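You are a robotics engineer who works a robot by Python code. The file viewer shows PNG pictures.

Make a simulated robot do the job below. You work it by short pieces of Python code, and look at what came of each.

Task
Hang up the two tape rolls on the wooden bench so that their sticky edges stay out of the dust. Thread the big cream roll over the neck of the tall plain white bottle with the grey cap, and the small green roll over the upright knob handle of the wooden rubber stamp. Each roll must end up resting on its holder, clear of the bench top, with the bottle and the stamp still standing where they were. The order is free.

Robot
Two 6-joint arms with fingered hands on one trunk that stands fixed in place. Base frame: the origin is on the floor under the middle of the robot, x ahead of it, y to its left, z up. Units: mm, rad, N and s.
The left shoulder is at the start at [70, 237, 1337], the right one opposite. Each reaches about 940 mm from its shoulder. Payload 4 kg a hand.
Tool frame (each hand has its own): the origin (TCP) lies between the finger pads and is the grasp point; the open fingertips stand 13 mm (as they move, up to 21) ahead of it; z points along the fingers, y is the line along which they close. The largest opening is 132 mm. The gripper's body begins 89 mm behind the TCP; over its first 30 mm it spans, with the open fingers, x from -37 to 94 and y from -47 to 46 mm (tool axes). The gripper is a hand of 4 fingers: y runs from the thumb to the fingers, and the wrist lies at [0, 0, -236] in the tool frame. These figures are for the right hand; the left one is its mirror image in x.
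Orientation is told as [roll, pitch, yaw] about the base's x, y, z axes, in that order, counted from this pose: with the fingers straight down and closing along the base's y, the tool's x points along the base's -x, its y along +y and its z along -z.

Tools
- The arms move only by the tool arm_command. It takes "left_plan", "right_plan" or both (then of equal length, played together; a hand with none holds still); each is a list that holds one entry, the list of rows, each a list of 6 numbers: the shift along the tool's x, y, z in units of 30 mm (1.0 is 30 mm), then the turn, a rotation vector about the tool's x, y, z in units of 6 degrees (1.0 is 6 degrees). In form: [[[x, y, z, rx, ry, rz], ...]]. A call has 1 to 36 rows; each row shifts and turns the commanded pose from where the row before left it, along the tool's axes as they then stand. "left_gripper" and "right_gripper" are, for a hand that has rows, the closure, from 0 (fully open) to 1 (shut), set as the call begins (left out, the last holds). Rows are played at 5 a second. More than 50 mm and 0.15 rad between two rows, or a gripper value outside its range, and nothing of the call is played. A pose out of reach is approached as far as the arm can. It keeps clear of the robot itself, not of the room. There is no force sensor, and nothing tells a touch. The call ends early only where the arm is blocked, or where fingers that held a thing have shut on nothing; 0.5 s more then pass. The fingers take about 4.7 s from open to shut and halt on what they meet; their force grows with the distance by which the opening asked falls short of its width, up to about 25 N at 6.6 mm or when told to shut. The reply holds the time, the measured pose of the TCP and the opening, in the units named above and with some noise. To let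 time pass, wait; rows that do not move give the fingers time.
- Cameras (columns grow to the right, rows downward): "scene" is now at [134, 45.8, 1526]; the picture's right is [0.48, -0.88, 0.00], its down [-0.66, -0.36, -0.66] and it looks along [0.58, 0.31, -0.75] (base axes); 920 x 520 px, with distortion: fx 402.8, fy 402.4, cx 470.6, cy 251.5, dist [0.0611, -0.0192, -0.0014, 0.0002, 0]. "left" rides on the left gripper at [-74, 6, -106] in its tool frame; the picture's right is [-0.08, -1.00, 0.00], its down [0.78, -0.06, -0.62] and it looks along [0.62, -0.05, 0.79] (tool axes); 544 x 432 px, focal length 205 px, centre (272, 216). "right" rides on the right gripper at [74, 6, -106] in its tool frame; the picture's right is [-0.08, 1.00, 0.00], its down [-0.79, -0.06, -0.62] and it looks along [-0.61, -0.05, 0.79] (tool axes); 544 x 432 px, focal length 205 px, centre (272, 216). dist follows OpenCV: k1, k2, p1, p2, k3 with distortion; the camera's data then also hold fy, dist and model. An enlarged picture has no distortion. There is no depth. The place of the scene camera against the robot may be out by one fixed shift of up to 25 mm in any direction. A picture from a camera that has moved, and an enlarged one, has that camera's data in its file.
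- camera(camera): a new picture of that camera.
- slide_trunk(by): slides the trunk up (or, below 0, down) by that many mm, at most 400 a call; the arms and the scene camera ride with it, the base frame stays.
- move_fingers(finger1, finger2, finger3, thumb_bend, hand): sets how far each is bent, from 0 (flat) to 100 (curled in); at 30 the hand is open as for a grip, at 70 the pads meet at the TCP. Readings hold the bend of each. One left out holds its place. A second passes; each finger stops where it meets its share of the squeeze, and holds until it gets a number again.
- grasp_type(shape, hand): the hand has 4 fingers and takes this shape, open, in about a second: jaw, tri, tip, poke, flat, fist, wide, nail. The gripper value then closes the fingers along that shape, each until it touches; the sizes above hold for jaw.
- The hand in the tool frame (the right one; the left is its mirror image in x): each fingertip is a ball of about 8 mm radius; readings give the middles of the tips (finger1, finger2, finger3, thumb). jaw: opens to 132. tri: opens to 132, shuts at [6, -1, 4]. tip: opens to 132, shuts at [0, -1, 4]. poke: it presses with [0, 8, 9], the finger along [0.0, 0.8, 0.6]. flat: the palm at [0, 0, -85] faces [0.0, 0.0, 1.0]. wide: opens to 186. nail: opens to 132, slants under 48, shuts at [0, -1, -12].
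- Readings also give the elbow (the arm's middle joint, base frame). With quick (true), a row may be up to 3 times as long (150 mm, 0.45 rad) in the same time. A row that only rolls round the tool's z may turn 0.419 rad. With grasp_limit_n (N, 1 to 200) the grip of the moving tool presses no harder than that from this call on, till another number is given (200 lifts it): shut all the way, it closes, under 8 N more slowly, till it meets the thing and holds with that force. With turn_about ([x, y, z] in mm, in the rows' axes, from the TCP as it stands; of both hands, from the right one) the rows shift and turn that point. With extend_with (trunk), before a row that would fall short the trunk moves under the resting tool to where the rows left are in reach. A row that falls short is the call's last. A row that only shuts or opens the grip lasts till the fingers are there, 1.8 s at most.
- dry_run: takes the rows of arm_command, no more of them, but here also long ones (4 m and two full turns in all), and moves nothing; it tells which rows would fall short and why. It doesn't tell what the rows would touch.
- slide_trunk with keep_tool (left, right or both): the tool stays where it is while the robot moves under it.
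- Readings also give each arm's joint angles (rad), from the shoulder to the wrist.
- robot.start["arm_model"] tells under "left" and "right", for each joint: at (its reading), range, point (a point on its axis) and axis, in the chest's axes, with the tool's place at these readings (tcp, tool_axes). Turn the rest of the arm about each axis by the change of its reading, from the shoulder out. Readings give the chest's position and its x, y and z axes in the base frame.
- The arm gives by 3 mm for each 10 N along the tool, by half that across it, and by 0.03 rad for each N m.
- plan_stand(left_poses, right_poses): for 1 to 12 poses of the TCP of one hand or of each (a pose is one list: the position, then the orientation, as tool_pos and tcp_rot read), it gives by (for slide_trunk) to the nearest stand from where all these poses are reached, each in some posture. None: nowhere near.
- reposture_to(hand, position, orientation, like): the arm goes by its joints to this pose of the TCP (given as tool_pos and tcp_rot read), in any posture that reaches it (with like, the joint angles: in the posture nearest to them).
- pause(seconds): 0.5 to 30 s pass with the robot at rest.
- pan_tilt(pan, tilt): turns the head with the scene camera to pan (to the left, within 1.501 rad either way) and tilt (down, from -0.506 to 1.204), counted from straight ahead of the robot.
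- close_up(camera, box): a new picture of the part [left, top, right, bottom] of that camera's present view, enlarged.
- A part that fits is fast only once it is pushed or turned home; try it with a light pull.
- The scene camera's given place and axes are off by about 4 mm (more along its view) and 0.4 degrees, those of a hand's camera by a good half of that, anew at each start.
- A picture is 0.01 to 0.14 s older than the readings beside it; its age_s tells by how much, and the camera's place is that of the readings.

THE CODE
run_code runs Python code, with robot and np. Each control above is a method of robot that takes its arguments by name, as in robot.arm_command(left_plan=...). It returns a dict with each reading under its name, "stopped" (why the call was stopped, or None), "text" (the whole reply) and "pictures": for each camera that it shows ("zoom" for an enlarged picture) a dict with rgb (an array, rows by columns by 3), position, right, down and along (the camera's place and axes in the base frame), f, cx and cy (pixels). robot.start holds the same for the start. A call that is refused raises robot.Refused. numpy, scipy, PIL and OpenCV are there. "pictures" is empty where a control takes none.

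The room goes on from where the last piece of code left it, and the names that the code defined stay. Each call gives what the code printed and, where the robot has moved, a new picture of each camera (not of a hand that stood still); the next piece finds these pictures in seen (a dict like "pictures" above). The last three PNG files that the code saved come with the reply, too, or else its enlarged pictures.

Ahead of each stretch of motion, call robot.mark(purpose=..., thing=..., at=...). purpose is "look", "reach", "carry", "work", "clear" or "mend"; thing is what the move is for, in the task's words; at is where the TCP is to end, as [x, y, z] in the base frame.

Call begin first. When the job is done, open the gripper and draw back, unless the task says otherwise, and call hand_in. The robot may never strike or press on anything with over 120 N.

Request:
begin()

```text
The code runs in /workdir/runs/start0.
t: 0.0
left_tool_pos: [229.4, 336.7, 1358.9]
left_tcp_rot: [-0.001, 0.0, 0.0]
left_finger_gap: 131.8
left_shape: jaw
left_bend: [30.0, 30.0, 30.0, 30.0]
left_fingertips: [[-23.1, 74.3, 5.3], [-0.5, 74.1, 5.1], [23.2, 73.8, 4.6], [0.3, -76.4, 3.7]]
left_joint angles: [0.724, 2.292, 0.0, 2.379, -0.6, 1.672, -0.995]
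left_elbow: [-63.2, 507.1, 1535.7]
right_tool_pos: [666.2, 14.9, 1373.1]
right_tcp_rot: [-0.001, 0.0, 0.001]
right_finger_gap: 132.2
right_shape: jaw
right_bend: [30.0, 30.0, 30.0, 30.0]
right_fingertips: [[23.0, 74.4, 4.7], [0.1, 74.2, 5.5], [-22.8, 73.9, 5.7], [0.4, -74.7, 4.3]]
right_joint angles: [1.96, -0.367, 0.0, 0.079, 0.15, -2.011, -1.166]
right_elbow: [365.8, -105.8, 1493.3]
trunk travel left (down, up): [-820.0, 120.0]
chest position: [0.0, 0.4, 1337.4]
chest axes: [[1.0, -0.0001, -0.0003], [0.0001, 1.0, -0.0001], [0.0003, 0.0001, 1.0]]
head pan, tilt: [0.499, 0.853]
at 0 s; pictures: scene, right, left
```

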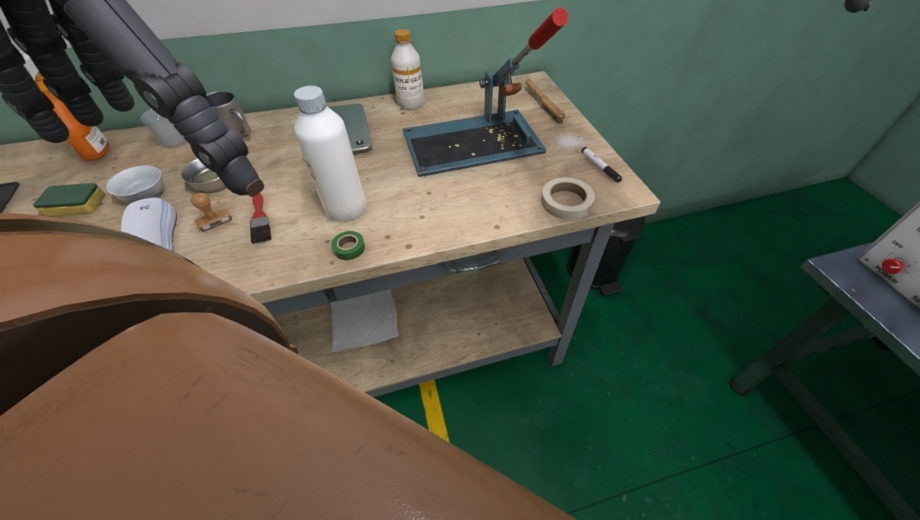

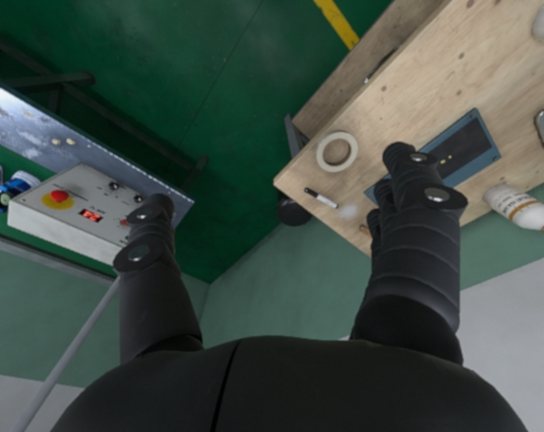

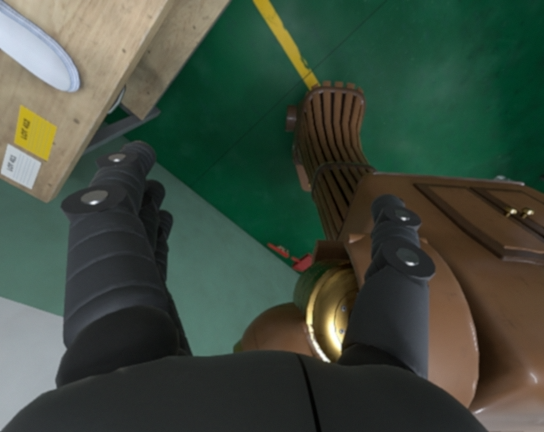

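```python
import json
s=robot.start
print(s.keys())
for k,v in s['pictures'].items():
    print(k,{a:(b if a!='rgb' else b.shape) for a,b in v.items()})
print(json.dumps(s['arm_model'],default=lambda x: np.asarray(x).tolist()))
z1=robot.close_up(camera='scene',box=[170,160,290,260])
z2=robot.close_up(camera='scene',box=[260,70,420,270])
z3=robot.close_up(camera='scene',box=[510,140,670,240])
for z in (z1,z2,z3):
    print({a:(b if a!='rgb' else b.shape) for a,b in z['pictures']['zoom'].items()})
```

```text
dict_keys(['stopped', 'text', 't', 'left_tool_pos', 'left_tcp_rot', 'left_finger_gap', 'left_shape', 'left_bend', 'left_fingertips', 'left_joint angles', 'left_elbow', 'right_tool_pos', 'right_tcp_rot', 'right_finger_gap', 'right_shape', 'right_bend', 'right_fingertips', 'right_joint angles', 'right_elbow', 'trunk travel left (down, up)', 'chest position', 'chest axes', 'head pan, tilt', 'pictures', 'arm_model'])
scene {'position': array([ 134. ,   45.8, 1526. ]), 'right': array([ 0.4789, -0.8779,  0.    ]), 'down': array([-0.6615, -0.3609, -0.6574]), 'along': array([ 0.5771,  0.3148, -0.7536]), 'f': 402.8, 'cx': 470.6, 'cy': 251.5, 'fy': 402.4, 'dist': array([ 0.0611, -0.0192, -0.0014,  0.0002,  0.    ]), 'model': 'radial', 'age_s': 0.04, 'rgb': (520, 920, 3)}
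right {'position': array([ 593.3,   19.7, 1479.1]), 'right': array([0.0774, 0.997 , 0.0013]), 'down': array([ 0.7855, -0.0618,  0.6157]), 'along': array([ 0.614 , -0.0466, -0.788 ]), 'f': 205.1, 'cx': 272.0, 'cy': 216.0, 'age_s': 0.048, 'rgb': (432, 544, 3)}
left {'position': array([ 302.6,  342.1, 1464.3]), 'right': array([ 7.73e-02, -9.97e-01,  1.00e-04]), 'down': array([-0.7842, -0.0608,  0.6174]), 'along': array([-0.6156, -0.0477, -0.7866]), 'f': 205.1, 'cx': 272.0, 'cy': 216.0, 'age_s': 0.051, 'rgb': (432, 544, 3)}
{"left": {"at": [0.72501, 2.29214, 0.0, 2.37871, -0.60039, 1.67203, -0.99449], "range": [[-1.15192, 2.96706], [-0.40143, 2.56563], [0.0, 0.0], [0.03491, 2.51327], [-2.86234, 2.86234], [-2.00713, 2.00713], [-3.00197, 3.00197]], "point": [[69.6, 163.6, 0.3], [69.6, 236.5, 0.3], [22.5, 317.3, 53.4], [-64.0, 505.7, 198.2], [34.6, 462.5, 234.9], [228.3, 336.4, 258.4], [228.3, 336.4, 203.4]], "axis": [[0.0, -1.0, -0.0001], [0.7483, -0.0001, 0.6634], [0.0, 0.0, 0.0], [0.4982, 0.6604, -0.5618], [-0.8337, 0.5429, -0.1011], [0.5457, 0.838, 0.0003], [-0.0002, -0.0002, 1.0]], "slides": [false, false, false, false, false, false, false], "tcp": [228.3, 336.5, 22.0], "tool_axes": [[-1.0, 0.0008, -0.0002], [0.0008, 1.0, 0.0002], [0.0002, 0.0002, -1.0]]}, "right": {"at": [1.96018, -0.366, 0.0, 0.07767, 0.15062, -2.0101, -1.16571], "range": [[-1.15192, 2.96706], [-0.40143, 2.56563], [0.0, 0.0], [0.03491, 2.51327], [-2.86234, 2.86234], [-2.00713, 2.00713], [-3.00197, 3.00197]], "point": [[69.6, -164.0, 0.2], [69.6, -236.9, 0.2], [162.5, -198.4, 38.4], [367.3, -108.7, 156.3], [472.2, -68.8, 174.8], [665.4, 14.1, 273.7], [665.4, 14.1, 218.7]], "axis": [[0.0, -1.0, -0.0001], [0.3798, 0.0001, -0.925], [0.0, 0.0, 0.0], [0.331, -0.9338, 0.1358], [0.8317, 0.3567, 0.4255], [0.3942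, -0.919, 0.0], [0.0003, 0.0001, -1.0]], "slides": [false, false, false, false, false, false, false], "tcp": [665.4, 14.1, 37.3], "tool_axes": [[-1.0, 0.0, -0.0003], [0.0, 1.0, 0.0001], [0.0003, 0.0001, -1.0]]}}
{'position': array([ 134. ,   45.8, 1526. ]), 'right': array([ 0.4789, -0.8779,  0.    ]), 'down': array([-0.6615, -0.3609, -0.6574]), 'along': array([ 0.5771,  0.3148, -0.7536]), 'f': 2111.4, 'cx': 1694.2, 'cy': 472.5, 'age_s': 0.04, 'rgb': (518, 920, 3)}
{'position': array([ 134. ,   45.8, 1526. ]), 'right': array([ 0.4789, -0.8779,  0.    ]), 'down': array([-0.6615, -0.3609, -0.6574]), 'along': array([ 0.5771,  0.3148, -0.7536]), 'f': 1054.4, 'cx': 796.9, 'cy': 468.9, 'age_s': 0.04, 'rgb': (518, 920, 3)}
{'position': array([ 134. ,   45.8, 1526. ]), 'right': array([ 0.4789, -0.8779,  0.    ]), 'down': array([-0.6615, -0.3609, -0.6574]), 'along': array([ 0.5771,  0.3148, -0.7536]), 'f': 2092.4, 'cx': -152.7, 'cy': 575.9, 'age_s': 0.04, 'rgb': (518, 920, 3)}
at 0 s; pictures: 002_zoom.png, 003_zoom.png, 004_zoom.png
```

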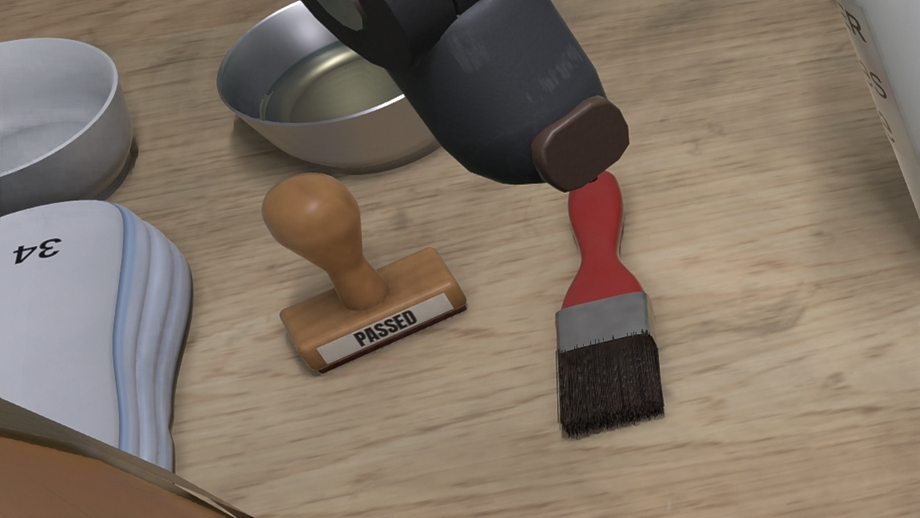

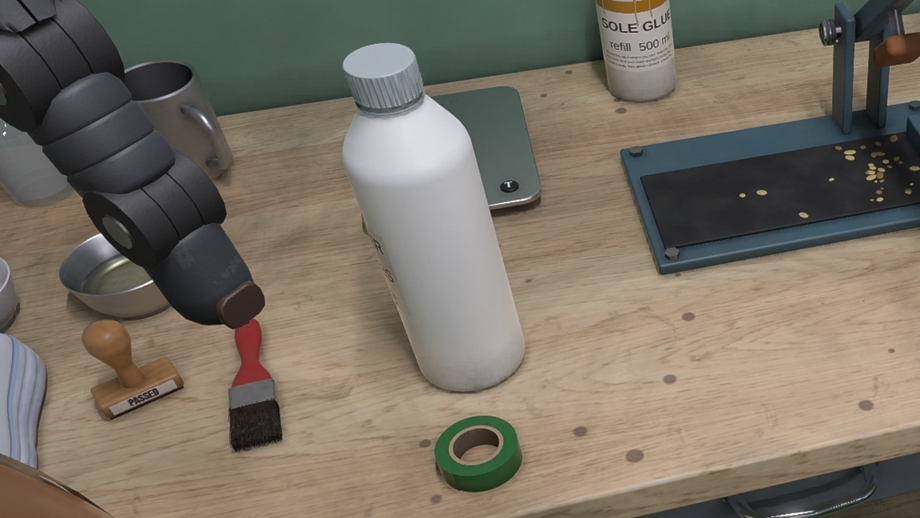

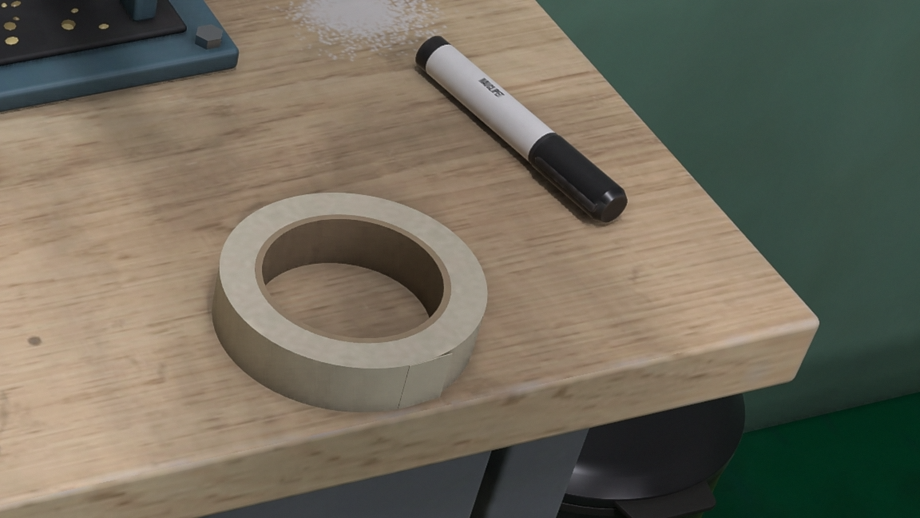

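```python
import cv2
from PIL import Image
from scipy.spatial.transform import Rotation as Rot
from scipy.optimize import least_squares
S0=s['pictures']['scene']; R0=s['pictures']['right']; L0=s['pictures']['left']
Z1,Z2,Z3=[z['pictures']['zoom'] for z in (z1,z2,z3)]
def ray(c,u,v):
    fy=c.get('fy',c['f'])
    if 'dist' in c and c['dist'] is not None:
        K=np.array([[c['f'],0,c['cx']],[0,fy,c['cy']],[0,0,1]])
        x,y=cv2.undistortPoints(np.array([[[u,v]]],float),K,np.array(c['dist']))[0,0]
    else:
        x=(u-c['cx'])/c['f']; y=(v-c['cy'])/fy
    d=c['along']+x*c['right']+y*c['down']
    return np.array(c['position'],float), d/np.linalg.norm(d)
def proj(c,P):
    P=np.atleast_2d(np.array(P,float))-c['position']
    z=P@c['along']; x=P@c['right']/z; y=P@c['down']/z
    if 'dist' in c and c['dist'] is not None:
        k1,k2,p1,p2,k3=c['dist']; r2=x*x+y*y; rad=1+k1*r2+k2*r2**2+k3*r2**3
        x,y=x*rad+2*p1*x*y+p2*(r2+2*x*x), y*rad+p1*(r2+2*y*y)+2*p2*x*y
    return np.stack([c['cx']+c['f']*x, c['cy']+c.get('fy',c['f'])*y],1)
def onz(c,u,v,z):
    o,d=ray(c,u,v); return o+d*(z-o[2])/d[2]
def tri(*obs):
    A=np.zeros((3,3)); b=np.zeros(3); rs=[ray(*o) for o in obs]
    for o,d in rs:
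        M=np.eye(3)-np.outer(d,d); A+=M; b+=M@o
    P=np.linalg.solve(A,b)
    return P,[np.linalg.norm(np.cross(P-o,d)) for o,d in rs]
def zoom(cam,box):
    return robot.close_up(camera=cam,box=box)['pictures']['zoom']
ZR1=zoom('right',[265,110,405,230])
ZR2=zoom('right',[404,60,544,240])
ZL1=zoom('left',[0,0,200,200])
```

```text
at 0 s; pictures: 005_zoom.png, 006_zoom.png, 007_zoom.png
```

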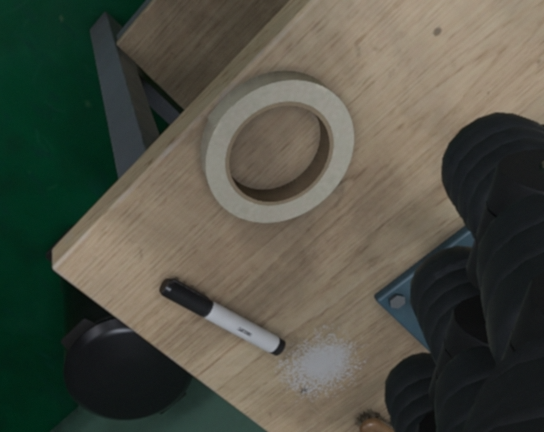

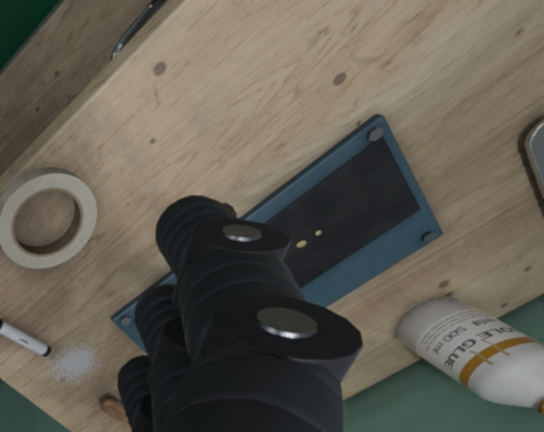

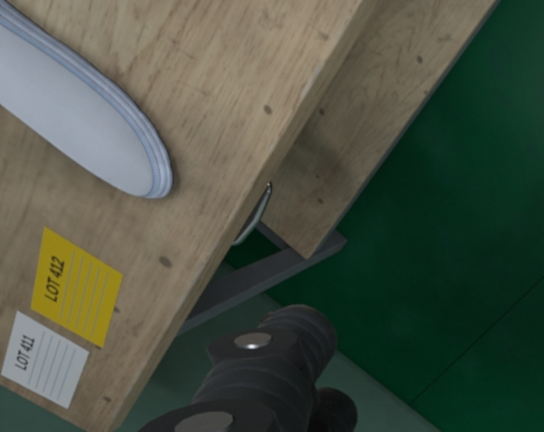

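```python
pairs={
'corner':((Z3,816,322),(ZR1,53,264)),
'knot':((Z3,35,341),(ZR1,437,31)),
'bolt':((Z3,208,32),(ZR1,398,302)),
'rolltop':((Z3,353,278),(ZR1,280,152)),
'knotA':((Z2,634.5,456),(ZR2,160,68)),
'knotB':((Z2,670,379),(ZR2,339,78)),
'knotC':((Z2,688,316.5),(ZR2,339,78)),
'knotD':((Z2,866,405),(ZR2,160,68)),
'boltL':((Z2,672,251),(ZR2,376,134)),
'boltLB':((Z2,636,150),(ZR2,429,237)),
'plateLB':((Z2,621,150),(ZR2,441,232)),
}
for k,v in pairs.items():
    P,e=tri(*v); print(k,P.round(1),np.round(e,1))
```

```text
corner [886.    4.4 949.5] [0.4 0.4]
knot [736.5 282.4 934. ] [3.9 3.9]
bolt [941.  291.4 957.9] [4.8 4.8]
rolltop [800.4 173.9 966.3] [2.4 2.4]
knotA [686.7 450.4 719.4] [77.6 77.6]
knotB [707.2 501.8 840.3] [10.6 10.6]
knotC [694.9 453.5 929.2] [5.8 5.8]
knotD [672.  274.2 932.1] [3.6 3.6]
boltL [745.1 500.5 946.8] [6.2 6.2]
boltLB [863.2 619.6 945.8] [6.9 6.9]
plateLB [860.5 635.7 941.6] [7.7 7.7]
at 0 s; pictures: none, as the robot has not moved
```

```python
ZG=zoom('scene',[310,220,390,270])
ZC=zoom('scene',[270,70,370,150])
ZB=zoom('scene',[300,170,390,230])
H=935
print('green',onz(Z2,477,444,H+19).round())
print('bottle base',onz(Z2,470,350,H).round(), onz(Z2,416,360,H).round(),onz(Z2,525,345,H).round())
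print('stamp',[onz(Z1,*p,H).round() for p in [(320,375),(467,309)]],[onz(Z1,*p,H+20).round() for p in [(280,315),(435,248),(362,296)]])
print('edge',[onz(S0,*p,H).round() for p in [(260,291),(450,250),(658,203),(545,71),(0,147)]])
for z in (1150,1175,1200,1225): print('cap',onz(Z2,379,60,z).round())
```

```text
green [481. 503. 954.]
bottle base [572. 592. 935.] [541. 623. 935.] [598. 556. 935.]
stamp [array([376., 784., 935.]), array([428., 763., 935.])] [array([382., 799., 955.]), array([436., 778., 955.]), array([404., 780., 955.])]
edge [array([326., 575., 935.]), array([571., 330., 935.]), array([900.,   6., 935.]), array([1355.,  447.,  935.]), array([ 339., 1427.,  935.])]
cap [ 619.  651. 1150.]
cap [ 587.  611. 1175.]
cap [ 555.  571. 1200.]
cap [ 523.  530. 1225.]
at 0 s; pictures: 008_zoom.png, 009_zoom.png, 010_zoom.png
```

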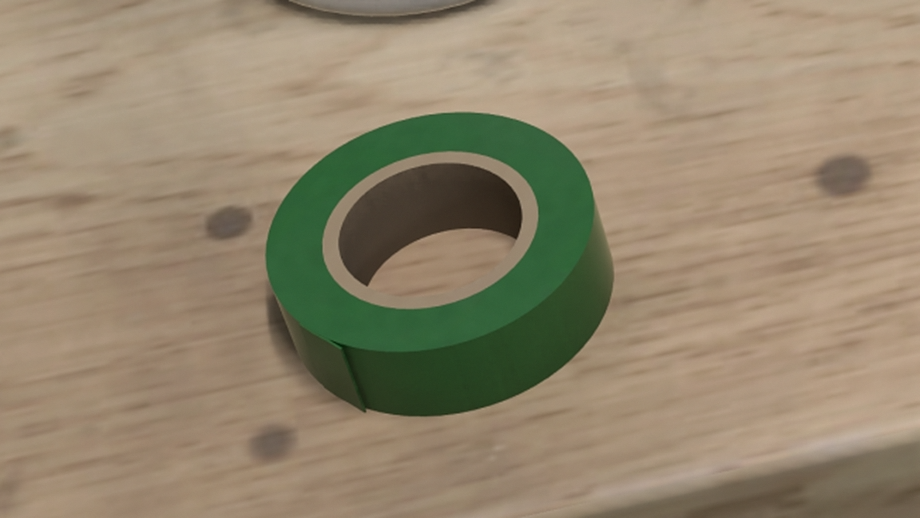

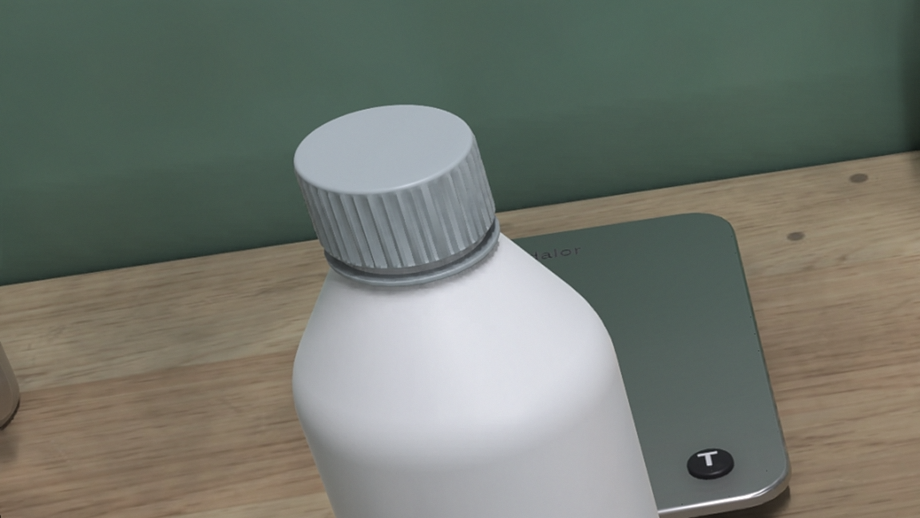

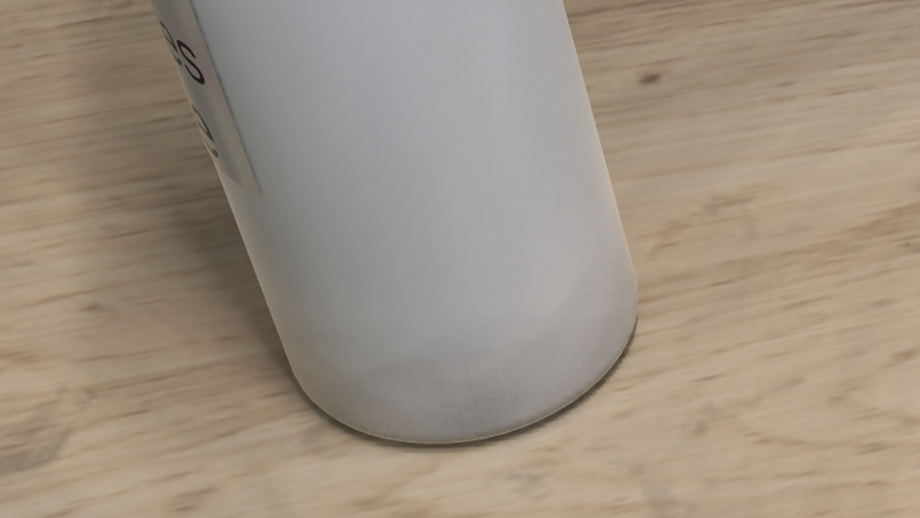

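```python
from scipy.ndimage import map_coordinates, gaussian_filter
def circ(C,r,n=120,a0=0,a1=2*np.pi,R=None):
    a=np.linspace(a0,a1,n,endpoint=False)
    p=np.stack([r*np.cos(a),r*np.sin(a),0*a],1)
    if R is not None: p=p@R.T
    return np.array(C)+p
def edges(c,uv,w=5,sig=1.0,closed=True):
    im=gaussian_filter(c['rgb'].astype(float),(sig,sig,0))
    t=(np.roll(uv,-1,0)-np.roll(uv,1,0)) if closed else np.gradient(uv,axis=0)
    t/=np.linalg.norm(t,axis=1)[:,None]; n=np.stack([t[:,1],-t[:,0]],1)
    ss=np.arange(-w,w+.01,.25); out=[];st=[]
    for p,nn in zip(uv,n):
        q=p+ss[:,None]*nn
        if q[:,0].min()<0 or q[:,1].min()<0 or q[:,0].max()>im.shape[1]-1 or q[:,1].max()>im.shape[0]-1: continue
        v=np.stack([map_coordinates(im[...,k],[q[:,1],q[:,0]],order=1) for k in range(3)],1)
        g=np.linalg.norm(v[4:]-v[:-4],axis=1); i=g.argmax()
        out.append(q[i+2]); st.append(g[i])
    return np.array(out),np.array(st)
def fitcirc(c,pts,z):
    P=np.array([onz(c,u,v,z) for u,v in pts])
    m=P[:,:2].mean(0)
    r=least_squares(lambda x: np.linalg.norm(P[:,:2]-x[:2],axis=1)-x[2],[m[0],m[1],20],loss='soft_l1',f_scale=.2)
    return np.array([r.x[0],r.x[1],z]),r.x[2],np.median(abs(r.fun))
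def refine(c,pts,z,w=5):
    C,r,e=fitcirc(c,pts,z)
    for i in range(2):
        p,st=edges(c,proj(c,circ(C,r)),w); C,r,e=fitcirc(c,p,z)
    return C,r,e,p
def show(c,curves,name,k=1):
    im=cv2.resize(c['rgb'].copy(),None,fx=k,fy=k,interpolation=cv2.INTER_CUBIC)
    for cu in curves:
        for u,v in proj(c,cu): cv2.circle(im,(int(round((u+.5)*k-.5)),int(round((v+.5)*k-.5))),1,(255,0,0),-1)
    Image.fromarray(im).save(name)
H=935
go=refine(ZG,[(266,255),(460,112),(594,200),(390,351),(330,155)],H+19); print('green out',go[:3])
gi=refine(ZG,[(338,243),(450,163),(522,215),(410,295)],H+19); print('green in',gi[:3])
for z in (H-2,H,H+2): print('green bottom',fitcirc(ZG,[(365,411),(420,416),(500,399),(570,354),(613,280),(300,362)],z))
co=refine(Z3,[(220,265),(330,193),(487,295),(380,368),(270,337),(440,222)],H+24); print('cream out',co[:3])
ci=refine(Z3,[(262,268),(340,219),(444,286),(365,338)],H+24,3); print('cream in',ci[:3])
for z in (H-2,H,H+2): print('cream bottom',fitcirc(Z3,[(213,320),(240,366),(300,402),(370,411),(430,401)],z))
cp=refine(ZC,[(295,160),(400,105),(474,140),(360,193),(430,177)],1188,4); print('cap',cp[:3])
print('bottle base',fitcirc(ZB,[(303,390),(350,428),(430,444),(520,427),(600,376),(637,315)],H+3))
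cr=refine(ZR1,[(205,165),(290,80),(354,140),(268,222),(228,108),(330,195)],H+24,3); print('cream out R',cr[:3])
cri=refine(ZR1,[(230,160),(290,106),(329,145),(270,202)],H+24,3); print('cream in R',cri[:3])
ZS=zoom('scene',[175,185,245,240])
```

```text
green out (array([479.98943508, 503.25726148, 954.        ]), np.float64(30.00741326705068), np.float64(0.08877342680570521))
green in (array([480.07799702, 503.355908  , 954.        ]), np.float64(16.697928967608355), np.float64(0.05048032998088381))
green bottom (array([481.67084199, 506.08702744, 933.        ]), np.float64(30.403151543408182), np.float64(0.25063665614826114))
green bottom (array([480.49792942, 504.53475602, 935.        ]), np.float64(30.300541201327707), np.float64(0.2501147900396603))
green bottom (array([479.32501763, 502.98248346, 937.        ]), np.float64(30.197930425211556), np.float64(0.2495916427455125))
cream out (array([810.85927265, 178.74034754, 959.        ]), np.float64(54.575384792383744), np.float64(0.18414838086258456))
cream in (array([810.89026797, 178.75777692, 959.        ]), np.float64(36.95964708746948), np.float64(0.08172611420804188))
cream bottom (array([814.35464166, 177.99120907, 933.        ]), np.float64(55.804775508868), np.float64(0.08247247019991022))
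cream bottom (array([812.05979995, 177.54557647, 935.        ]), np.float64(55.616328603177074), np.float64(0.08248165027428911))
cream bottom (array([809.76496104, 177.09994396, 937.        ]), np.float64(55.42788326364877), np.float64(0.08249085406632872))
cap (array([ 570.17386308,  590.11928468, 1188.        ]), np.float64(22.547054651758515), np.float64(0.22528524677321649))
bottle base (array([566.08235123, 583.60592976, 938.        ]), np.float64(42.01124977807309), np.float64(0.1407748193366345))
cream out R (array([805.19330396, 172.73620907, 959.        ]), np.float64(52.541790358921965), np.float64(0.14786060348253116))
cream in R (array([804.28917247, 172.19624284, 959.        ]), np.float64(36.18847982045981), np.float64(0.35778206354061126))
at 0 s; pictures: 011_zoom.png
```

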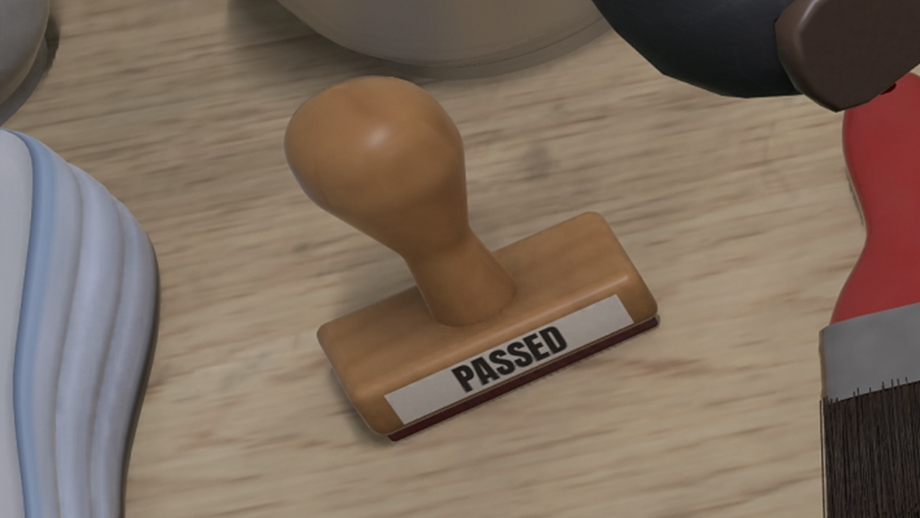

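```python
AM=s['arm_model']
Rref=np.diag([-1.,1,-1])
def rpy2R(rpy): return Rot.from_euler('xyz',rpy).as_matrix()@Rref
def R2rpy(R): return Rot.from_matrix(R@Rref.T).as_euler('xyz')
def fk(q,side='left',cz=1337.4,pts=False):
    m=AM[side]; R=np.eye(3); t=np.zeros(3); P=[]
    for i in range(7):
        a=np.array(m['axis'][i]); p=np.array(m['point'][i]); P.append(R@p+t+[0,0,cz])
        if np.linalg.norm(a)<.5: continue
        Ri=Rot.from_rotvec(a/np.linalg.norm(a)*(q[i]-m['at'][i])).as_matrix()
        t=t+R@(p-Ri@p); R=R@Ri
    pos=R@np.array(m['tcp'])+t+[0,0,cz]; Rt=R@np.array(m['tool_axes']).T
    return (pos,Rt,P) if pts else (pos,Rt)
idx=[0,1,3,4,5,6]
def ik(pos,R,q0,cz,side='left'):
    rg=np.array(AM[side]['range'])[idx]
    def f(x):
        q=np.zeros(7); q[idx]=x; p,Rt=fk(q,side,cz)
        return np.r_[p-pos,300*Rot.from_matrix(Rt@R.T).as_rotvec()]
    r=least_squares(f,np.clip(np.array(q0)[idx],rg[:,0]+1e-3,rg[:,1]-1e-3),bounds=(rg[:,0],rg[:,1]))
    q=np.zeros(7); q[idx]=r.x; return q,np.linalg.norm(r.fun)
def ori(yaw,lean=0):
    return rpy2R([0,np.radians(lean),np.radians(yaw)])
def allik(pos,R,cz,n=25):
    rg=np.array(AM['left']['range']); out=[]; rng=np.random.default_rng(0)
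    for i in range(n):
        q,e=ik(np.array(pos,float),R,rng.uniform(rg[:,0],rg[:,1]),cz)
        if e<.5 and not any(np.abs(q-o).max()<.05 for o in out): out.append(q)
    return out
np.set_printoptions(suppress=True,precision=3,linewidth=160)
# stamp
print('stamp corners',[onz(ZS,*p,H).round(1) for p in [(393,441),(658,323)]])
for h in (16,18,20,22): print(h,[onz(ZS,*p,H+h).round(1) for p in [(316,328),(596,208),(468,293),(358,403),(640,278)]])
for h in (60,65,70): print(h,onz(ZS,374,148,H+h).round(1))
a=ray(ZS,293,180)[1]; b=ray(ZS,455,122)[1]; print('knob dia',np.arccos(a@b)*np.linalg.norm(onz(ZS,374,148,H+65)-ZS['position']))
for cz in (1337,1237):
  for nm,pos,os_ in [('green',[480,503,958],[(0,0),(-45,0),(-135,0),(135,0)]),('stamp',[404,780,980],[(0,0),(-135,0),(135,0)]),('cream',[808,175,958],[(-5,-14),(175,14)]),('bottle',[568,586,1230],[(35,-14),(215,14)])]:
    for o in os_:
        for q in allik(pos,ori(*o),cz,14): print(cz,nm,o,q.round(2),fk(q,cz=cz,pts=True)[2][3].round())
```

```text
stamp corners [array([376.7, 784. , 935. ]), array([428.6, 763.5, 935. ])]
16 [array([384.7, 806.8, 951. ]), array([439. , 785.3, 951. ]), array([407.5, 787.4, 951. ]), array([374.1, 779.8, 951. ]), array([428.4, 758.8, 951. ])]
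18 [array([383.8, 804.1, 953. ]), array([438. , 782.7, 953. ]), array([406.5, 784.8, 953. ]), array([373.2, 777.2, 953. ]), array([427.3, 756.3, 953. ])]
20 [array([383. , 801.5, 955. ]), array([436.9, 780.1, 955. ]), array([405.6, 782.2, 955. ]), array([372.4, 774.7, 955. ]), array([426.3, 753.8, 955. ])]
22 [array([382.1, 798.8, 957. ]), array([435.9, 777.6, 957. ]), array([404.6, 779.6, 957. ]), array([371.6, 772.1, 957. ]), array([425.3, 751.3, 957. ])]
60 [406.3 783.6 995. ]
65 [ 403.8  776.7 1000. ]
70 [ 401.2  769.7 1005. ]
knob dia 30.75409459542177
1337 green (0, 0) [ 0.2   0.88  0.    1.7  -2.24  1.85 -1.47] [ 145.  512. 1119.]
1337 green (0, 0) [ 0.2   0.88  0.    1.7   0.9  -1.85  1.67] [ 145.  512. 1119.]
1337 green (0, 0) [-0.87  2.26  0.    1.7   2.13 -0.63  1.74] [ 265.  512. 1461.]
1337 green (0, 0) [-0.87  2.26  0.    1.7  -1.01  0.63 -1.4 ] [ 265.  512. 1461.]
1337 green (-45, 0) [ 0.2   0.88  0.    1.7  -2.24  1.85 -2.25] [ 145.  512. 1119.]
1337 green (-45, 0) [ 0.2   0.88  0.    1.7   0.9  -1.85  0.89] [ 145.  512. 1119.]
1337 green (-45, 0) [-0.87  2.26  0.    1.7  -1.01  0.63 -2.19] [ 265.  512. 1461.]
1337 green (-135, 0) [ 0.2   0.88  0.    1.7   0.9  -1.85 -0.68] [ 145.  513. 1119.]
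1337 green (-135, 0) [-0.87  2.26  0.    1.7  -1.01  0.63  2.52] [ 264.  513. 1461.]
1337 green (-135, 0) [ 0.2   0.88  0.    1.7  -2.24  1.85  2.46] [ 145.  512. 1119.]
1337 green (-135, 0) [-0.87  2.26  0.    1.7   2.13 -0.63 -0.62] [ 264.  513. 1461.]
1337 green (135, 0) [-0.87  2.26  0.    1.7  -1.01  0.63  0.95] [ 264.  512. 1461.]
1337 green (135, 0) [ 0.2   0.88  0.    1.7   0.9  -1.85 -2.26] [ 145.  512. 1119.]
1337 green (135, 0) [ 0.2   0.88  0.    1.7  -2.24  1.85  0.89] [ 145.  512. 1119.]
1337 stamp (0, 0) [ 0.25  1.22  0.    0.96 -2.    1.58 -2.14] [ 131.  573. 1225.]
1337 stamp (0, 0) [-0.94  1.92  0.    0.96 -0.72  0.99 -2.27] [ 188.  573. 1385.]
1337 stamp (0, 0) [ 0.25  1.22  0.    0.96  1.14 -1.58  1.01] [ 131.  573. 1225.]
1337 stamp (-135, 0) [ 0.25  1.22  0.    0.96  1.14 -1.58 -1.35] [ 130.  573. 1225.]
1337 stamp (-135, 0) [-0.94  1.92  0.    0.96 -0.72  0.99  1.66] [ 188.  573. 1385.]
1337 stamp (-135, 0) [ 0.25  1.22  0.    0.96 -2.    1.58  1.79] [ 130.  573. 1225.]
1337 stamp (135, 0) [ 0.25  1.22  0.    0.96 -2.    1.58  0.22] [ 131.  573. 1225.]
1337 stamp (135, 0) [ 0.25  1.22  0.    0.96  1.14 -1.58 -2.92] [ 131.  573. 1225.]
1337 stamp (135, 0) [-0.95  1.92  0.    0.96 -0.72  0.99  0.09] [ 188.  573. 1385.]
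1337 cream (-5, -14) [ 1.18 -0.08  0.    0.36 -0.03 -1.29  1.56] [ 412.  207. 1229.]
1337 cream (175, 14) [ 1.18 -0.08  0.    0.36 -0.03 -1.3  -1.58] [ 411.  207. 1229.]
1337 bottle (35, -14) [-0.41  2.31  0.    1.45  2.21 -1.04  2.15] [ 194.  501. 1548.]
1337 bottle (35, -14) [-0.41  2.31  0.    1.45 -0.94  1.04 -0.99] [ 194.  501. 1548.]
1337 bottle (215, 14) [-0.4   2.31  0.    1.45 -0.94  1.04  2.15] [ 194.  501. 1547.]
1337 bottle (215, 14) [-0.4   2.31  0.    1.45  2.2  -1.04 -0.99] [ 194.  501. 1547.]
1237 green (0, 0) [-0.55  2.16  0.    1.77 -1.1   0.92 -1.36] [ 200.  535. 1391.]
1237 green (0, 0) [-0.55  2.16  0.    1.77  2.04 -0.92  1.78] [ 200.  535. 1391.]
1237 green (-45, 0) [-0.55  2.16  0.    1.77 -1.1   0.92 -2.14] [ 200.  535. 1391.]
1237 green (-135, 0) [-0.55  2.16  0.    1.77 -1.1   0.92  2.57] [ 200.  535. 1391.]
1237 green (-135, 0) [-0.55  2.16  0.    1.77  2.04 -0.92 -0.57] [ 200.  535. 1391.]
1237 green (135, 0) [-0.55  2.16  0.    1.77 -1.1   0.92  1.  ] [ 200.  535. 1391.]
1237 stamp (0, 0) [ 0.32  1.34  0.    1.04 -1.93  1.74 -2.09] [ 125.  586. 1170.]
1237 stamp (0, 0) [ 0.32  1.34  0.    1.04  1.21 -1.74  1.05] [ 125.  586. 1171.]
1237 stamp (0, 0) [-0.45  1.8   0.    1.04 -1.15  1.3  -2.11] [ 133.  586. 1297.]
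1237 stamp (-135, 0) [ 0.32  1.34  0.    1.04  1.21 -1.74 -1.31] [ 125.  586. 1171.]
1237 stamp (-135, 0) [-0.45  1.8   0.    1.04 -1.15  1.3   1.82] [ 133.  586. 1297.]
1237 stamp (-135, 0) [ 0.32  1.34  0.    1.04 -1.93  1.74  1.83] [ 125.  586. 1171.]
1237 stamp (135, 0) [ 0.32  1.34  0.    1.04 -1.93  1.74  0.26] [ 125.  586. 1170.]
1237 stamp (135, 0) [ 0.32  1.34  0.    1.04  1.21 -1.74 -2.88] [ 125.  586. 1170.]
1237 stamp (135, 0) [-0.45  1.8   0.    1.04 -1.15  1.3   0.25] [ 133.  586. 1297.]
1237 cream (-5, -14) [ 1.19 -0.09  0.    0.62 -0.03 -1.57  1.56] [ 413.  205. 1134.]
1237 cream (175, 14) [ 1.19 -0.09  0.    0.62 -0.03 -1.57 -1.59] [ 413.  206. 1134.]
1237 bottle (35, -14) [-0.34  2.42  0.    1.3   2.35 -1.22  2.03] [ 188.  474. 1481.]
1237 bottle (35, -14) [-0.34  2.42  0.    1.3  -0.79  1.22 -1.11] [ 188.  474. 1481.]
1237 bottle (215, 14) [-0.34  2.42  0.    1.3  -0.79  1.22  2.03] [ 188.  474. 1481.]
1237 bottle (215, 14) [-0.34  2.42  0.    1.3   2.35 -1.22 -1.11] [ 188.  474. 1481.]
at 0 s; pictures: none, as the robot has not moved
```

```python
qB=np.array([1.18,-0.08,0,0.5,-0.03,-1.3,-1.58])
for lean in (13,15,17):
    print('lean',lean)
    print(' cream',*ik(np.array([808,175,958.]),ori(175,lean),qB,1337.4))
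    for z in (1140,1215,1230):
        for yaw in (195,215,235): print(' bottle',z,yaw,*ik(np.array([568,586,z]),ori(yaw,lean),[.7,.8,0,1.2,.7,-1.9,-1],1457))
q0=np.array(s['left_joint angles'])
qe,e=ik(np.array([770,178,1110.]),ori(175,15),qB,1337.4); print(qe,e)
for t in np.linspace(0,1,11):
    p,R,P=fk(q0+(qe-q0)*t,pts=True); print(round(t,1),p.round(),R[:,2].round(2),P[3].round(),P[5].round())
print('press',onz(S0,495,121,H+12).round(), 'bowl',fitcirc(Z1,[(217,75),(250,115),(330,120),(400,95),(290,3),(235,40)],H+32))
print(robot.plan_stand(left_poses=[[808,175,958,*R2rpy(ori(175,15))],[770,178,1110,*R2rpy(ori(175,15))]])['text'])
```

```text
lean 13
 cream [ 1.268 -0.081  0.     0.178 -0.023 -1.22  -1.578] 0.67091246154441
 bottle 1140 195 [ 0.442  0.894  0.     1.449  0.818 -1.711 -1.42 ] 3.809542911954252e-12
 bottle 1140 215 [ 0.463  0.848  0.     1.466  0.698 -1.765 -1.079] 3.0402484787184745e-12
 bottle 1140 235 [ 0.507  0.79   0.     1.45   0.569 -1.838 -0.766] 5.574022538252532e-13
 bottle 1215 195 [ 0.574  0.925  0.     1.48   0.841 -1.865 -1.409] 1.383677339326865e-13
 bottle 1215 215 [ 0.595  0.878  0.     1.497  0.718 -1.921 -1.081] 4.562045672486236e-13
 bottle 1215 235 [ 0.637  0.816  0.     1.481  0.58  -1.993 -0.781] 2.98702735755071e-13
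 bottle 1230 195 [ 0.607  0.926  0.     1.481  0.838 -1.899 -1.411] 3.405438577221798e-13
 bottle 1230 215 [ 0.628  0.878  0.     1.498  0.714 -1.953 -1.086] 4.4960135262812436e-13
 bottle 1230 235 [ 0.656  0.826  0.     1.487  0.591 -2.007 -0.782] 3.7381699744430463
lean 15
 cream [ 1.129 -0.083  0.     0.452 -0.032 -1.321 -1.584] 6.250772242824962e-13
 bottle 1140 195 [ 0.404  0.919  0.     1.482  0.844 -1.663 -1.394] 6.062946086580578e-13
 bottle 1140 215 [ 0.431  0.865  0.     1.501  0.704 -1.731 -1.054] 5.376661372817898e-13
 bottle 1140 235 [ 0.483  0.795  0.     1.483  0.556 -1.819 -0.749] 3.226772266872178e-13
 bottle 1215 195 [ 0.535  0.955  0.     1.515  0.874 -1.816 -1.382] 1.0257457232265657e-12
 bottle 1215 215 [ 0.563  0.897  0.     1.534  0.73  -1.886 -1.056] 5.875222131299622e-13
 bottle 1215 235 [ 0.613  0.822  0.     1.515  0.571 -1.974 -0.766] 4.494016564091474e-13
 bottle 1230 195 [ 0.568  0.956  0.     1.516  0.873 -1.85  -1.384] 7.4961415245305e-13
 bottle 1230 215 [ 0.595  0.898  0.     1.534  0.729 -1.919 -1.061] 4.084455120701612e-13
 bottle 1230 235 [ 0.645  0.823  0.     1.516  0.567 -2.005 -0.774] 2.4505114356938863e-11
lean 17
 cream [ 1.063 -0.084  0.     0.575 -0.036 -1.343 -1.588] 6.892494553420562e-13
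 bottle 1140 195 [ 0.364  0.946  0.     1.514  0.868 -1.612 -1.369] 7.010564359165677e-13
 bottle 1140 215 [ 0.398  0.881  0.     1.536  0.708 -1.695 -1.03 ] 2.6160823627479276e-13
 bottle 1140 235 [ 0.459  0.799  0.     1.515  0.54  -1.8   -0.732] 6.279961347681301e-13
 bottle 1215 195 [ 0.494  0.987  0.     1.548  0.906 -1.763 -1.354] 3.5331092896634344e-12
 bottle 1215 215 [ 0.53   0.917  0.     1.569  0.742 -1.85  -1.031] 6.260995685685059e-13
 bottle 1215 235 [ 0.589  0.829  0.     1.548  0.56  -1.955 -0.751] 3.552743622497517e-13
 bottle 1230 195 [ 0.527  0.988  0.     1.549  0.906 -1.797 -1.356] 3.652934503380371e-12
 bottle 1230 215 [ 0.562  0.919  0.     1.57   0.741 -1.883 -1.036] 5.182114061360394e-13
 bottle 1230 235 [ 0.621  0.83   0.     1.549  0.558 -1.986 -0.759] 4.4025809735396857e-13
[ 1.072 -0.094  0.     1.02  -0.044 -1.832 -1.598] 5.14905401020724e-13
0.0 [ 228.  336. 1359.] [-0. -0. -1.] [ -64.  506. 1536.] [ 229.  336. 1596.]
0.1 [ 323.  274. 1421.] [ 0.33 -0.48 -0.82] [ -22.  554. 1480.] [ 246.  387. 1614.]
0.2 [ 392.  253. 1536.] [ 0.5  -0.79 -0.34] [  30.  584. 1421.] [ 272.  441. 1617.]
0.3 [ 441.  301. 1657.] [ 0.55 -0.8   0.23] [  89.  595. 1362.] [ 311.  490. 1603.]
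0.4 [ 492.  409. 1732.] [ 0.55 -0.5   0.67] [ 153.  585. 1308.] [ 362.  528. 1573.]
0.5 [ 564.  536. 1724.] [ 0.59 -0.04  0.81] [ 217.  556. 1261.] [ 426.  544. 1533.]
0.6 [ 659.  624. 1631.] [0.69 0.38 0.62] [ 276.  508. 1224.] [ 497.  534. 1485.]
0.7 [ 758.  628. 1481.] [0.8  0.58 0.19] [ 327.  445. 1198.] [ 570.  492. 1437.]
0.8 [ 827.  534. 1317.] [ 0.81  0.49 -0.32] [ 367.  370. 1185.] [ 636.  417. 1393.]
0.9 [ 834.  367. 1184.] [ 0.63  0.23 -0.74] [ 391.  288. 1184.] [ 685.  312. 1359.]
1.0 [ 770.  178. 1110.] [ 0.26 -0.02 -0.97] [ 398.  203. 1195.] [ 709.  183. 1338.]
press [1009.  450.  947.] bowl (array([496.497, 899.546, 967.   ]), np.float64(48.44795250165951), np.float64(0.1590745681655008))
by: None
at 0 s; pictures: scene
```

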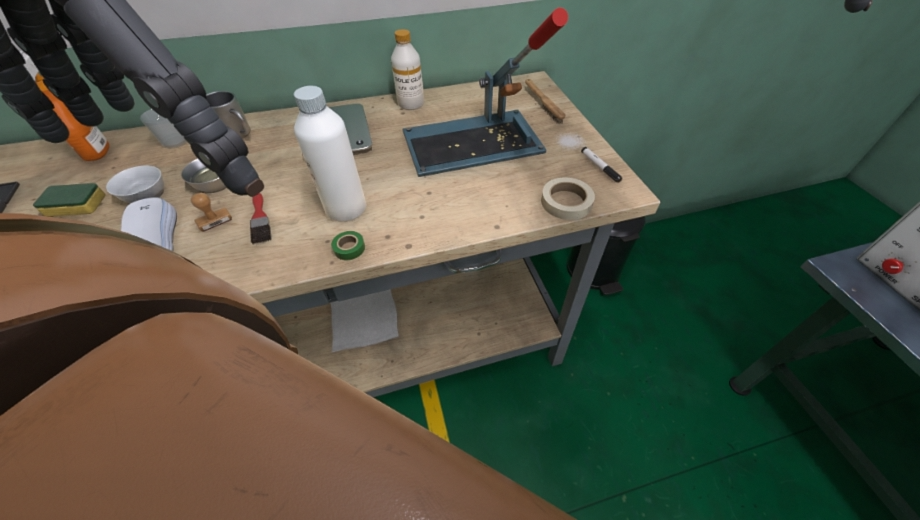

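```python
def rows_to(p0,R0,p1,R1,n=1):
    rv=Rot.from_matrix(R0.T@R1).as_rotvec(); rows=[]
    for i in range(n):
        Ri=R0@Rot.from_rotvec(rv*i/n).as_matrix()
        rows.append([*(Ri.T@(np.array(p1)-p0)/n/30),*(np.degrees(rv/n)/6)])
    return [[float(x) for x in r] for r in rows]
p0=np.array(s['left_tool_pos']); Rs=rpy2R(s['left_tcp_rot'])
for pos in ([808,175,958],[770,178,1110]):
  for o in [(175,15),(175,20),(-5,-15),(-5,-20)]:
    r=robot.plan_stand(left_poses=[[*pos,*R2rpy(ori(*o))]])
    d=robot.dry_run(left_plan=[rows_to(p0,Rs,pos,ori(*o),1)])
    print(pos,o,r.get('by'),'|',d['text'])
```

```text
[808, 175, 958] (175, 15) None | left hand would fall short: row 1 (row 1: joint 2 at its end (1 is at the shoulder); short by 539.0 mm and 2.286 rad; another posture of the arm reaches the last pose; with extend_with the robot looks for a place from which the rows are in reach)
left fingertips at the last pose, as now bent (base frame): [[780.0, 103.0, 947.0], [802.0, 101.0, 953.0], [824.0, 99.0, 959.0], [815.0, 251.0, 954.0]]
[808, 175, 958] (175, 20) -100.0 | left hand would fall short: row 1 (row 1: joint 2 at its end (1 is at the shoulder); short by 514.0 mm and 2.182 rad; another posture of the arm reaches the last pose; with extend_with the robot looks for a place from which the rows are in reach)
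left fingertips at the last pose, as now bent (base frame): [[781.0, 103.0, 945.0], [802.0, 101.0, 953.0], [824.0, 99.0, 961.0], [815.0, 251.0, 954.0]]
[808, 175, 958] (-5, -15) None | left hand would fall short: row 1 (row 1: joint 2 at its end (1 is at the shoulder); short by 597.0 mm and 0.227 rad; another posture of the arm reaches the last pose; with extend_with the robot looks for a place from which the rows are in reach)
left fingertips at the last pose, as now bent (base frame): [[837.0, 247.0, 959.0], [815.0, 249.0, 953.0], [793.0, 250.0, 947.0], [801.0, 99.0, 954.0]]
[808, 175, 958] (-5, -20) -100.0 | left hand would fall short: row 1 (row 1: joint 2 at its end (1 is at the shoulder); short by 591.0 mm and 0.279 rad; another posture of the arm reaches the last pose; with extend_with the robot looks for a place from which the rows are in reach)
left fingertips at the last pose, as now bent (base frame): [[837.0, 247.0, 961.0], [815.0, 248.0, 953.0], [794.0, 250.0, 945.0], [802.0, 99.0, 954.0]]
[770, 178, 1110] (175, 15) 0.0 | left hand would fall short: row 1 (row 1: joint 2 at its end (1 is at the shoulder); short by 480.0 mm and 2.374 rad; another posture of the arm reaches the last pose; with extend_with the robot looks for a place from which the rows are in reach)
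left fingertips at the last pose, as now bent (base frame): [[742.0, 106.0, 1099.0], [764.0, 104.0, 1105.0], [786.0, 102.0, 1111.0], [777.0, 253.0, 1106.0]]
[770, 178, 1110] (175, 20) 0.0 | left hand would fall short: row 1 (row 1: joint 2 at its end (1 is at the shoulder); short by 451.0 mm and 2.234 rad; another posture of the arm reaches the last pose; with extend_with the robot looks for a place from which the rows are in reach)
left fingertips at the last pose, as now bent (base frame): [[743.0, 106.0, 1097.0], [764.0, 104.0, 1105.0], [786.0, 102.0, 1113.0], [777.0, 253.0, 1106.0]]
[770, 178, 1110] (-5, -15) 0.0 | left hand would fall short: row 1 (row 1: joint 2 at its end (1 is at the shoulder); short by 521.0 mm and 0.227 rad; another posture of the arm reaches the last pose; with extend_with the robot looks for a place from which the rows are in reach)
left fingertips at the last pose, as now bent (base frame): [[799.0, 249.0, 1111.0], [777.0, 251.0, 1105.0], [755.0, 253.0, 1099.0], [763.0, 102.0, 1106.0]]
[770, 178, 1110] (-5, -20) 0.0 | left hand would fall short: row 1 (row 1: joint 2 at its end (1 is at the shoulder); short by 518.0 mm and 0.297 rad; another posture of the arm reaches the last pose; with extend_with the robot looks for a place from which the rows are in reach)
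left fingertips at the last pose, as now bent (base frame): [[799.0, 249.0, 1113.0], [777.0, 251.0, 1105.0], [756.0, 253.0, 1097.0], [764.0, 102.0, 1106.0]]
at 0 s; pictures: scene
```

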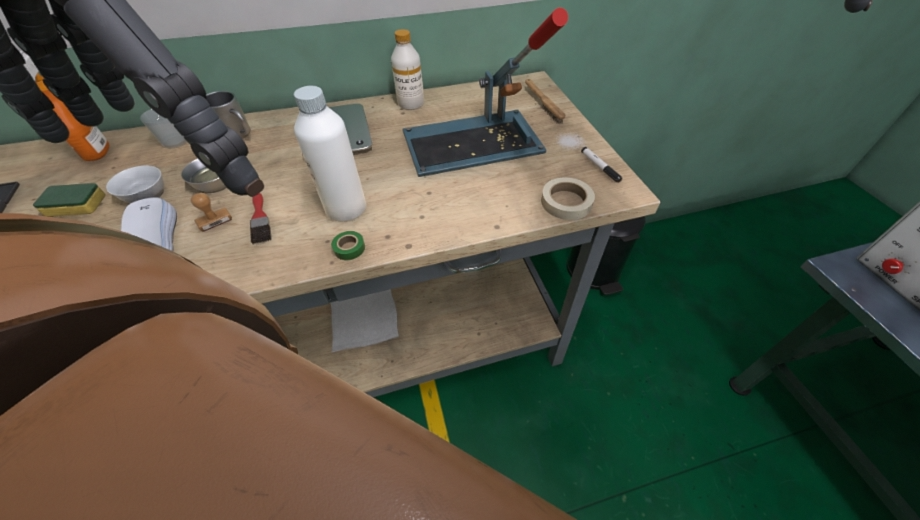

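```python
from scipy.optimize import minimize
pre=np.array([775,178,1075.]); Rpre=ori(175,15)
def segdist(P,a,b):
    d=b-a; t=np.clip((P-a)@d/(d@d),0,1); return np.linalg.norm(P-(a+t[:,None]*d),axis=1)
def ev(x,n=9):
    q=np.zeros(7); q[idx]=x
    F=[fk(q0+(q-q0)*t) for t in np.linspace(0,1,n)]
    P=np.array([f[0] for f in F])
    L=np.linalg.norm(np.diff(P,axis=0),axis=1).sum()+np.linalg.norm(P[-1]-pre)
    A=sum(Rot.from_matrix(F[i][1].T@F[i+1][1]).magnitude() for i in range(n-1))+Rot.from_matrix(F[-1][1].T@Rpre).magnitude()
    return L,A,segdist(P,P[0],P[-1]).max(),min(P[0,2],P[-1,2])-P[:,2].min(),q
def cost(x):
    L,A,dv,sk,q=ev(x); return L+100*A+5*max(0,dv-160)+5*max(0,sk-30)
r=minimize(cost,[0,1.2,2.3,-.2,-.4,-1.2],bounds=[(-1,2.9),(-.3,1.2),(.1,2.4),(-1.5,1.5),(-1.9,-.4),(-2.9,2.9)],method='SLSQP',options={'maxiter':60})
L,A,dv,sk,qv=ev(r.x); print(L,A,dv,sk,qv, np.linalg.norm(pre-p0))
for t in np.linspace(0,1,9):
    p,R,P=fk(q0+(qv-q0)*t,pts=True); print(round(t,2),p.round(),R[:,2].round(2),P[3].round(),P[5].round())
pv,Rv=fk(qv); q=qv.copy(); rv=Rot.from_matrix(Rv.T@Rpre).as_rotvec(); print(np.linalg.norm(rv))
for t in np.linspace(0,1,9):
    q,e=ik(pv+(pre-pv)*t,Rv@Rot.from_rotvec(rv*t).as_matrix(),q,1337.4); P=fk(q,pts=True)[2]; print(q,round(e,1),P[3].round(),P[5].round())
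```

```text
719.6965630034462 4.171644836686141 70.68524553451613 0.0 [-0.559  1.2    0.     2.393 -1.5   -0.4   -0.041] 635.1883657624721
0.0 [ 228.  336. 1359.] [-0. -0. -1.] [ -64.  506. 1536.] [ 229.  336. 1596.]
0.12 [ 301.  307. 1323.] [ 0.11 -0.17 -0.98] [ -10.  535. 1522.] [ 275.  347. 1554.]
0.25 [ 361.  271. 1288.] [ 0.2  -0.36 -0.91] [  37.  560. 1493.] [ 313.  356. 1504.]
0.38 [ 409.  234. 1260.] [ 0.29 -0.54 -0.79] [  74.  578. 1452.] [ 340.  362. 1446.]
0.5 [ 447.  203. 1239.] [ 0.39 -0.69 -0.61] [  96.  589. 1403.] [ 355.  366. 1384.]
0.62 [ 475.  186. 1224.] [ 0.5  -0.76 -0.41] [ 102.  595. 1349.] [ 357.  367. 1320.]
0.75 [ 494.  187. 1212.] [ 0.63 -0.76 -0.19] [  92.  593. 1296.] [ 346.  366. 1258.]
0.88 [ 501.  208. 1200.] [ 0.76 -0.66  0.01] [  66.  585. 1249.] [ 323.  363. 1199.]
1.0 [ 493.  246. 1185.] [ 0.87 -0.47  0.17] [  27.  571. 1211.] [ 288.  357. 1146.]
1.8384274288612392
[-0.559  1.2    0.     2.393 -1.5   -0.4   -0.041] 0.0 [  27.  571. 1211.] [ 288.  357. 1146.]
[-0.323  0.814  0.     2.422  0.104 -0.355 -1.667] 0.0 [  21.  497. 1094.] [ 309.  325. 1170.]
[-0.108  0.477  0.     2.407  0.391 -0.798 -2.051] 0.0 [  66.  401. 1018.] [ 339.  294. 1196.]
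[ 0.089  0.201  0.     2.335  0.297 -1.177 -2.118] 0.0 [132. 308. 991.] [ 381.  265. 1224.]
[ 0.271  0.018  0.     2.203  0.131 -1.437 -2.104] 0.0 [ 196.  243. 1001.] [ 432.  240. 1250.]
[ 0.444 -0.076  0.     2.011 -0.008 -1.609 -2.027] 0.0 [ 251.  209. 1028.] [ 492.  218. 1273.]
[ 0.618 -0.109  0.     1.759 -0.083 -1.723 -1.903] 0.0 [ 302.  198. 1065.] [ 561.  201. 1290.]
[ 0.805 -0.108  0.     1.434 -0.09  -1.783 -1.753] 0.0 [ 348.  198. 1113.] [ 635.  190. 1301.]
[ 1.039 -0.092  0.     0.978 -0.044 -1.757 -1.598] 0.0 [ 393.  203. 1184.] [ 714.  183. 1303.]
at 0 s; pictures: none, as the robot has not moved
```

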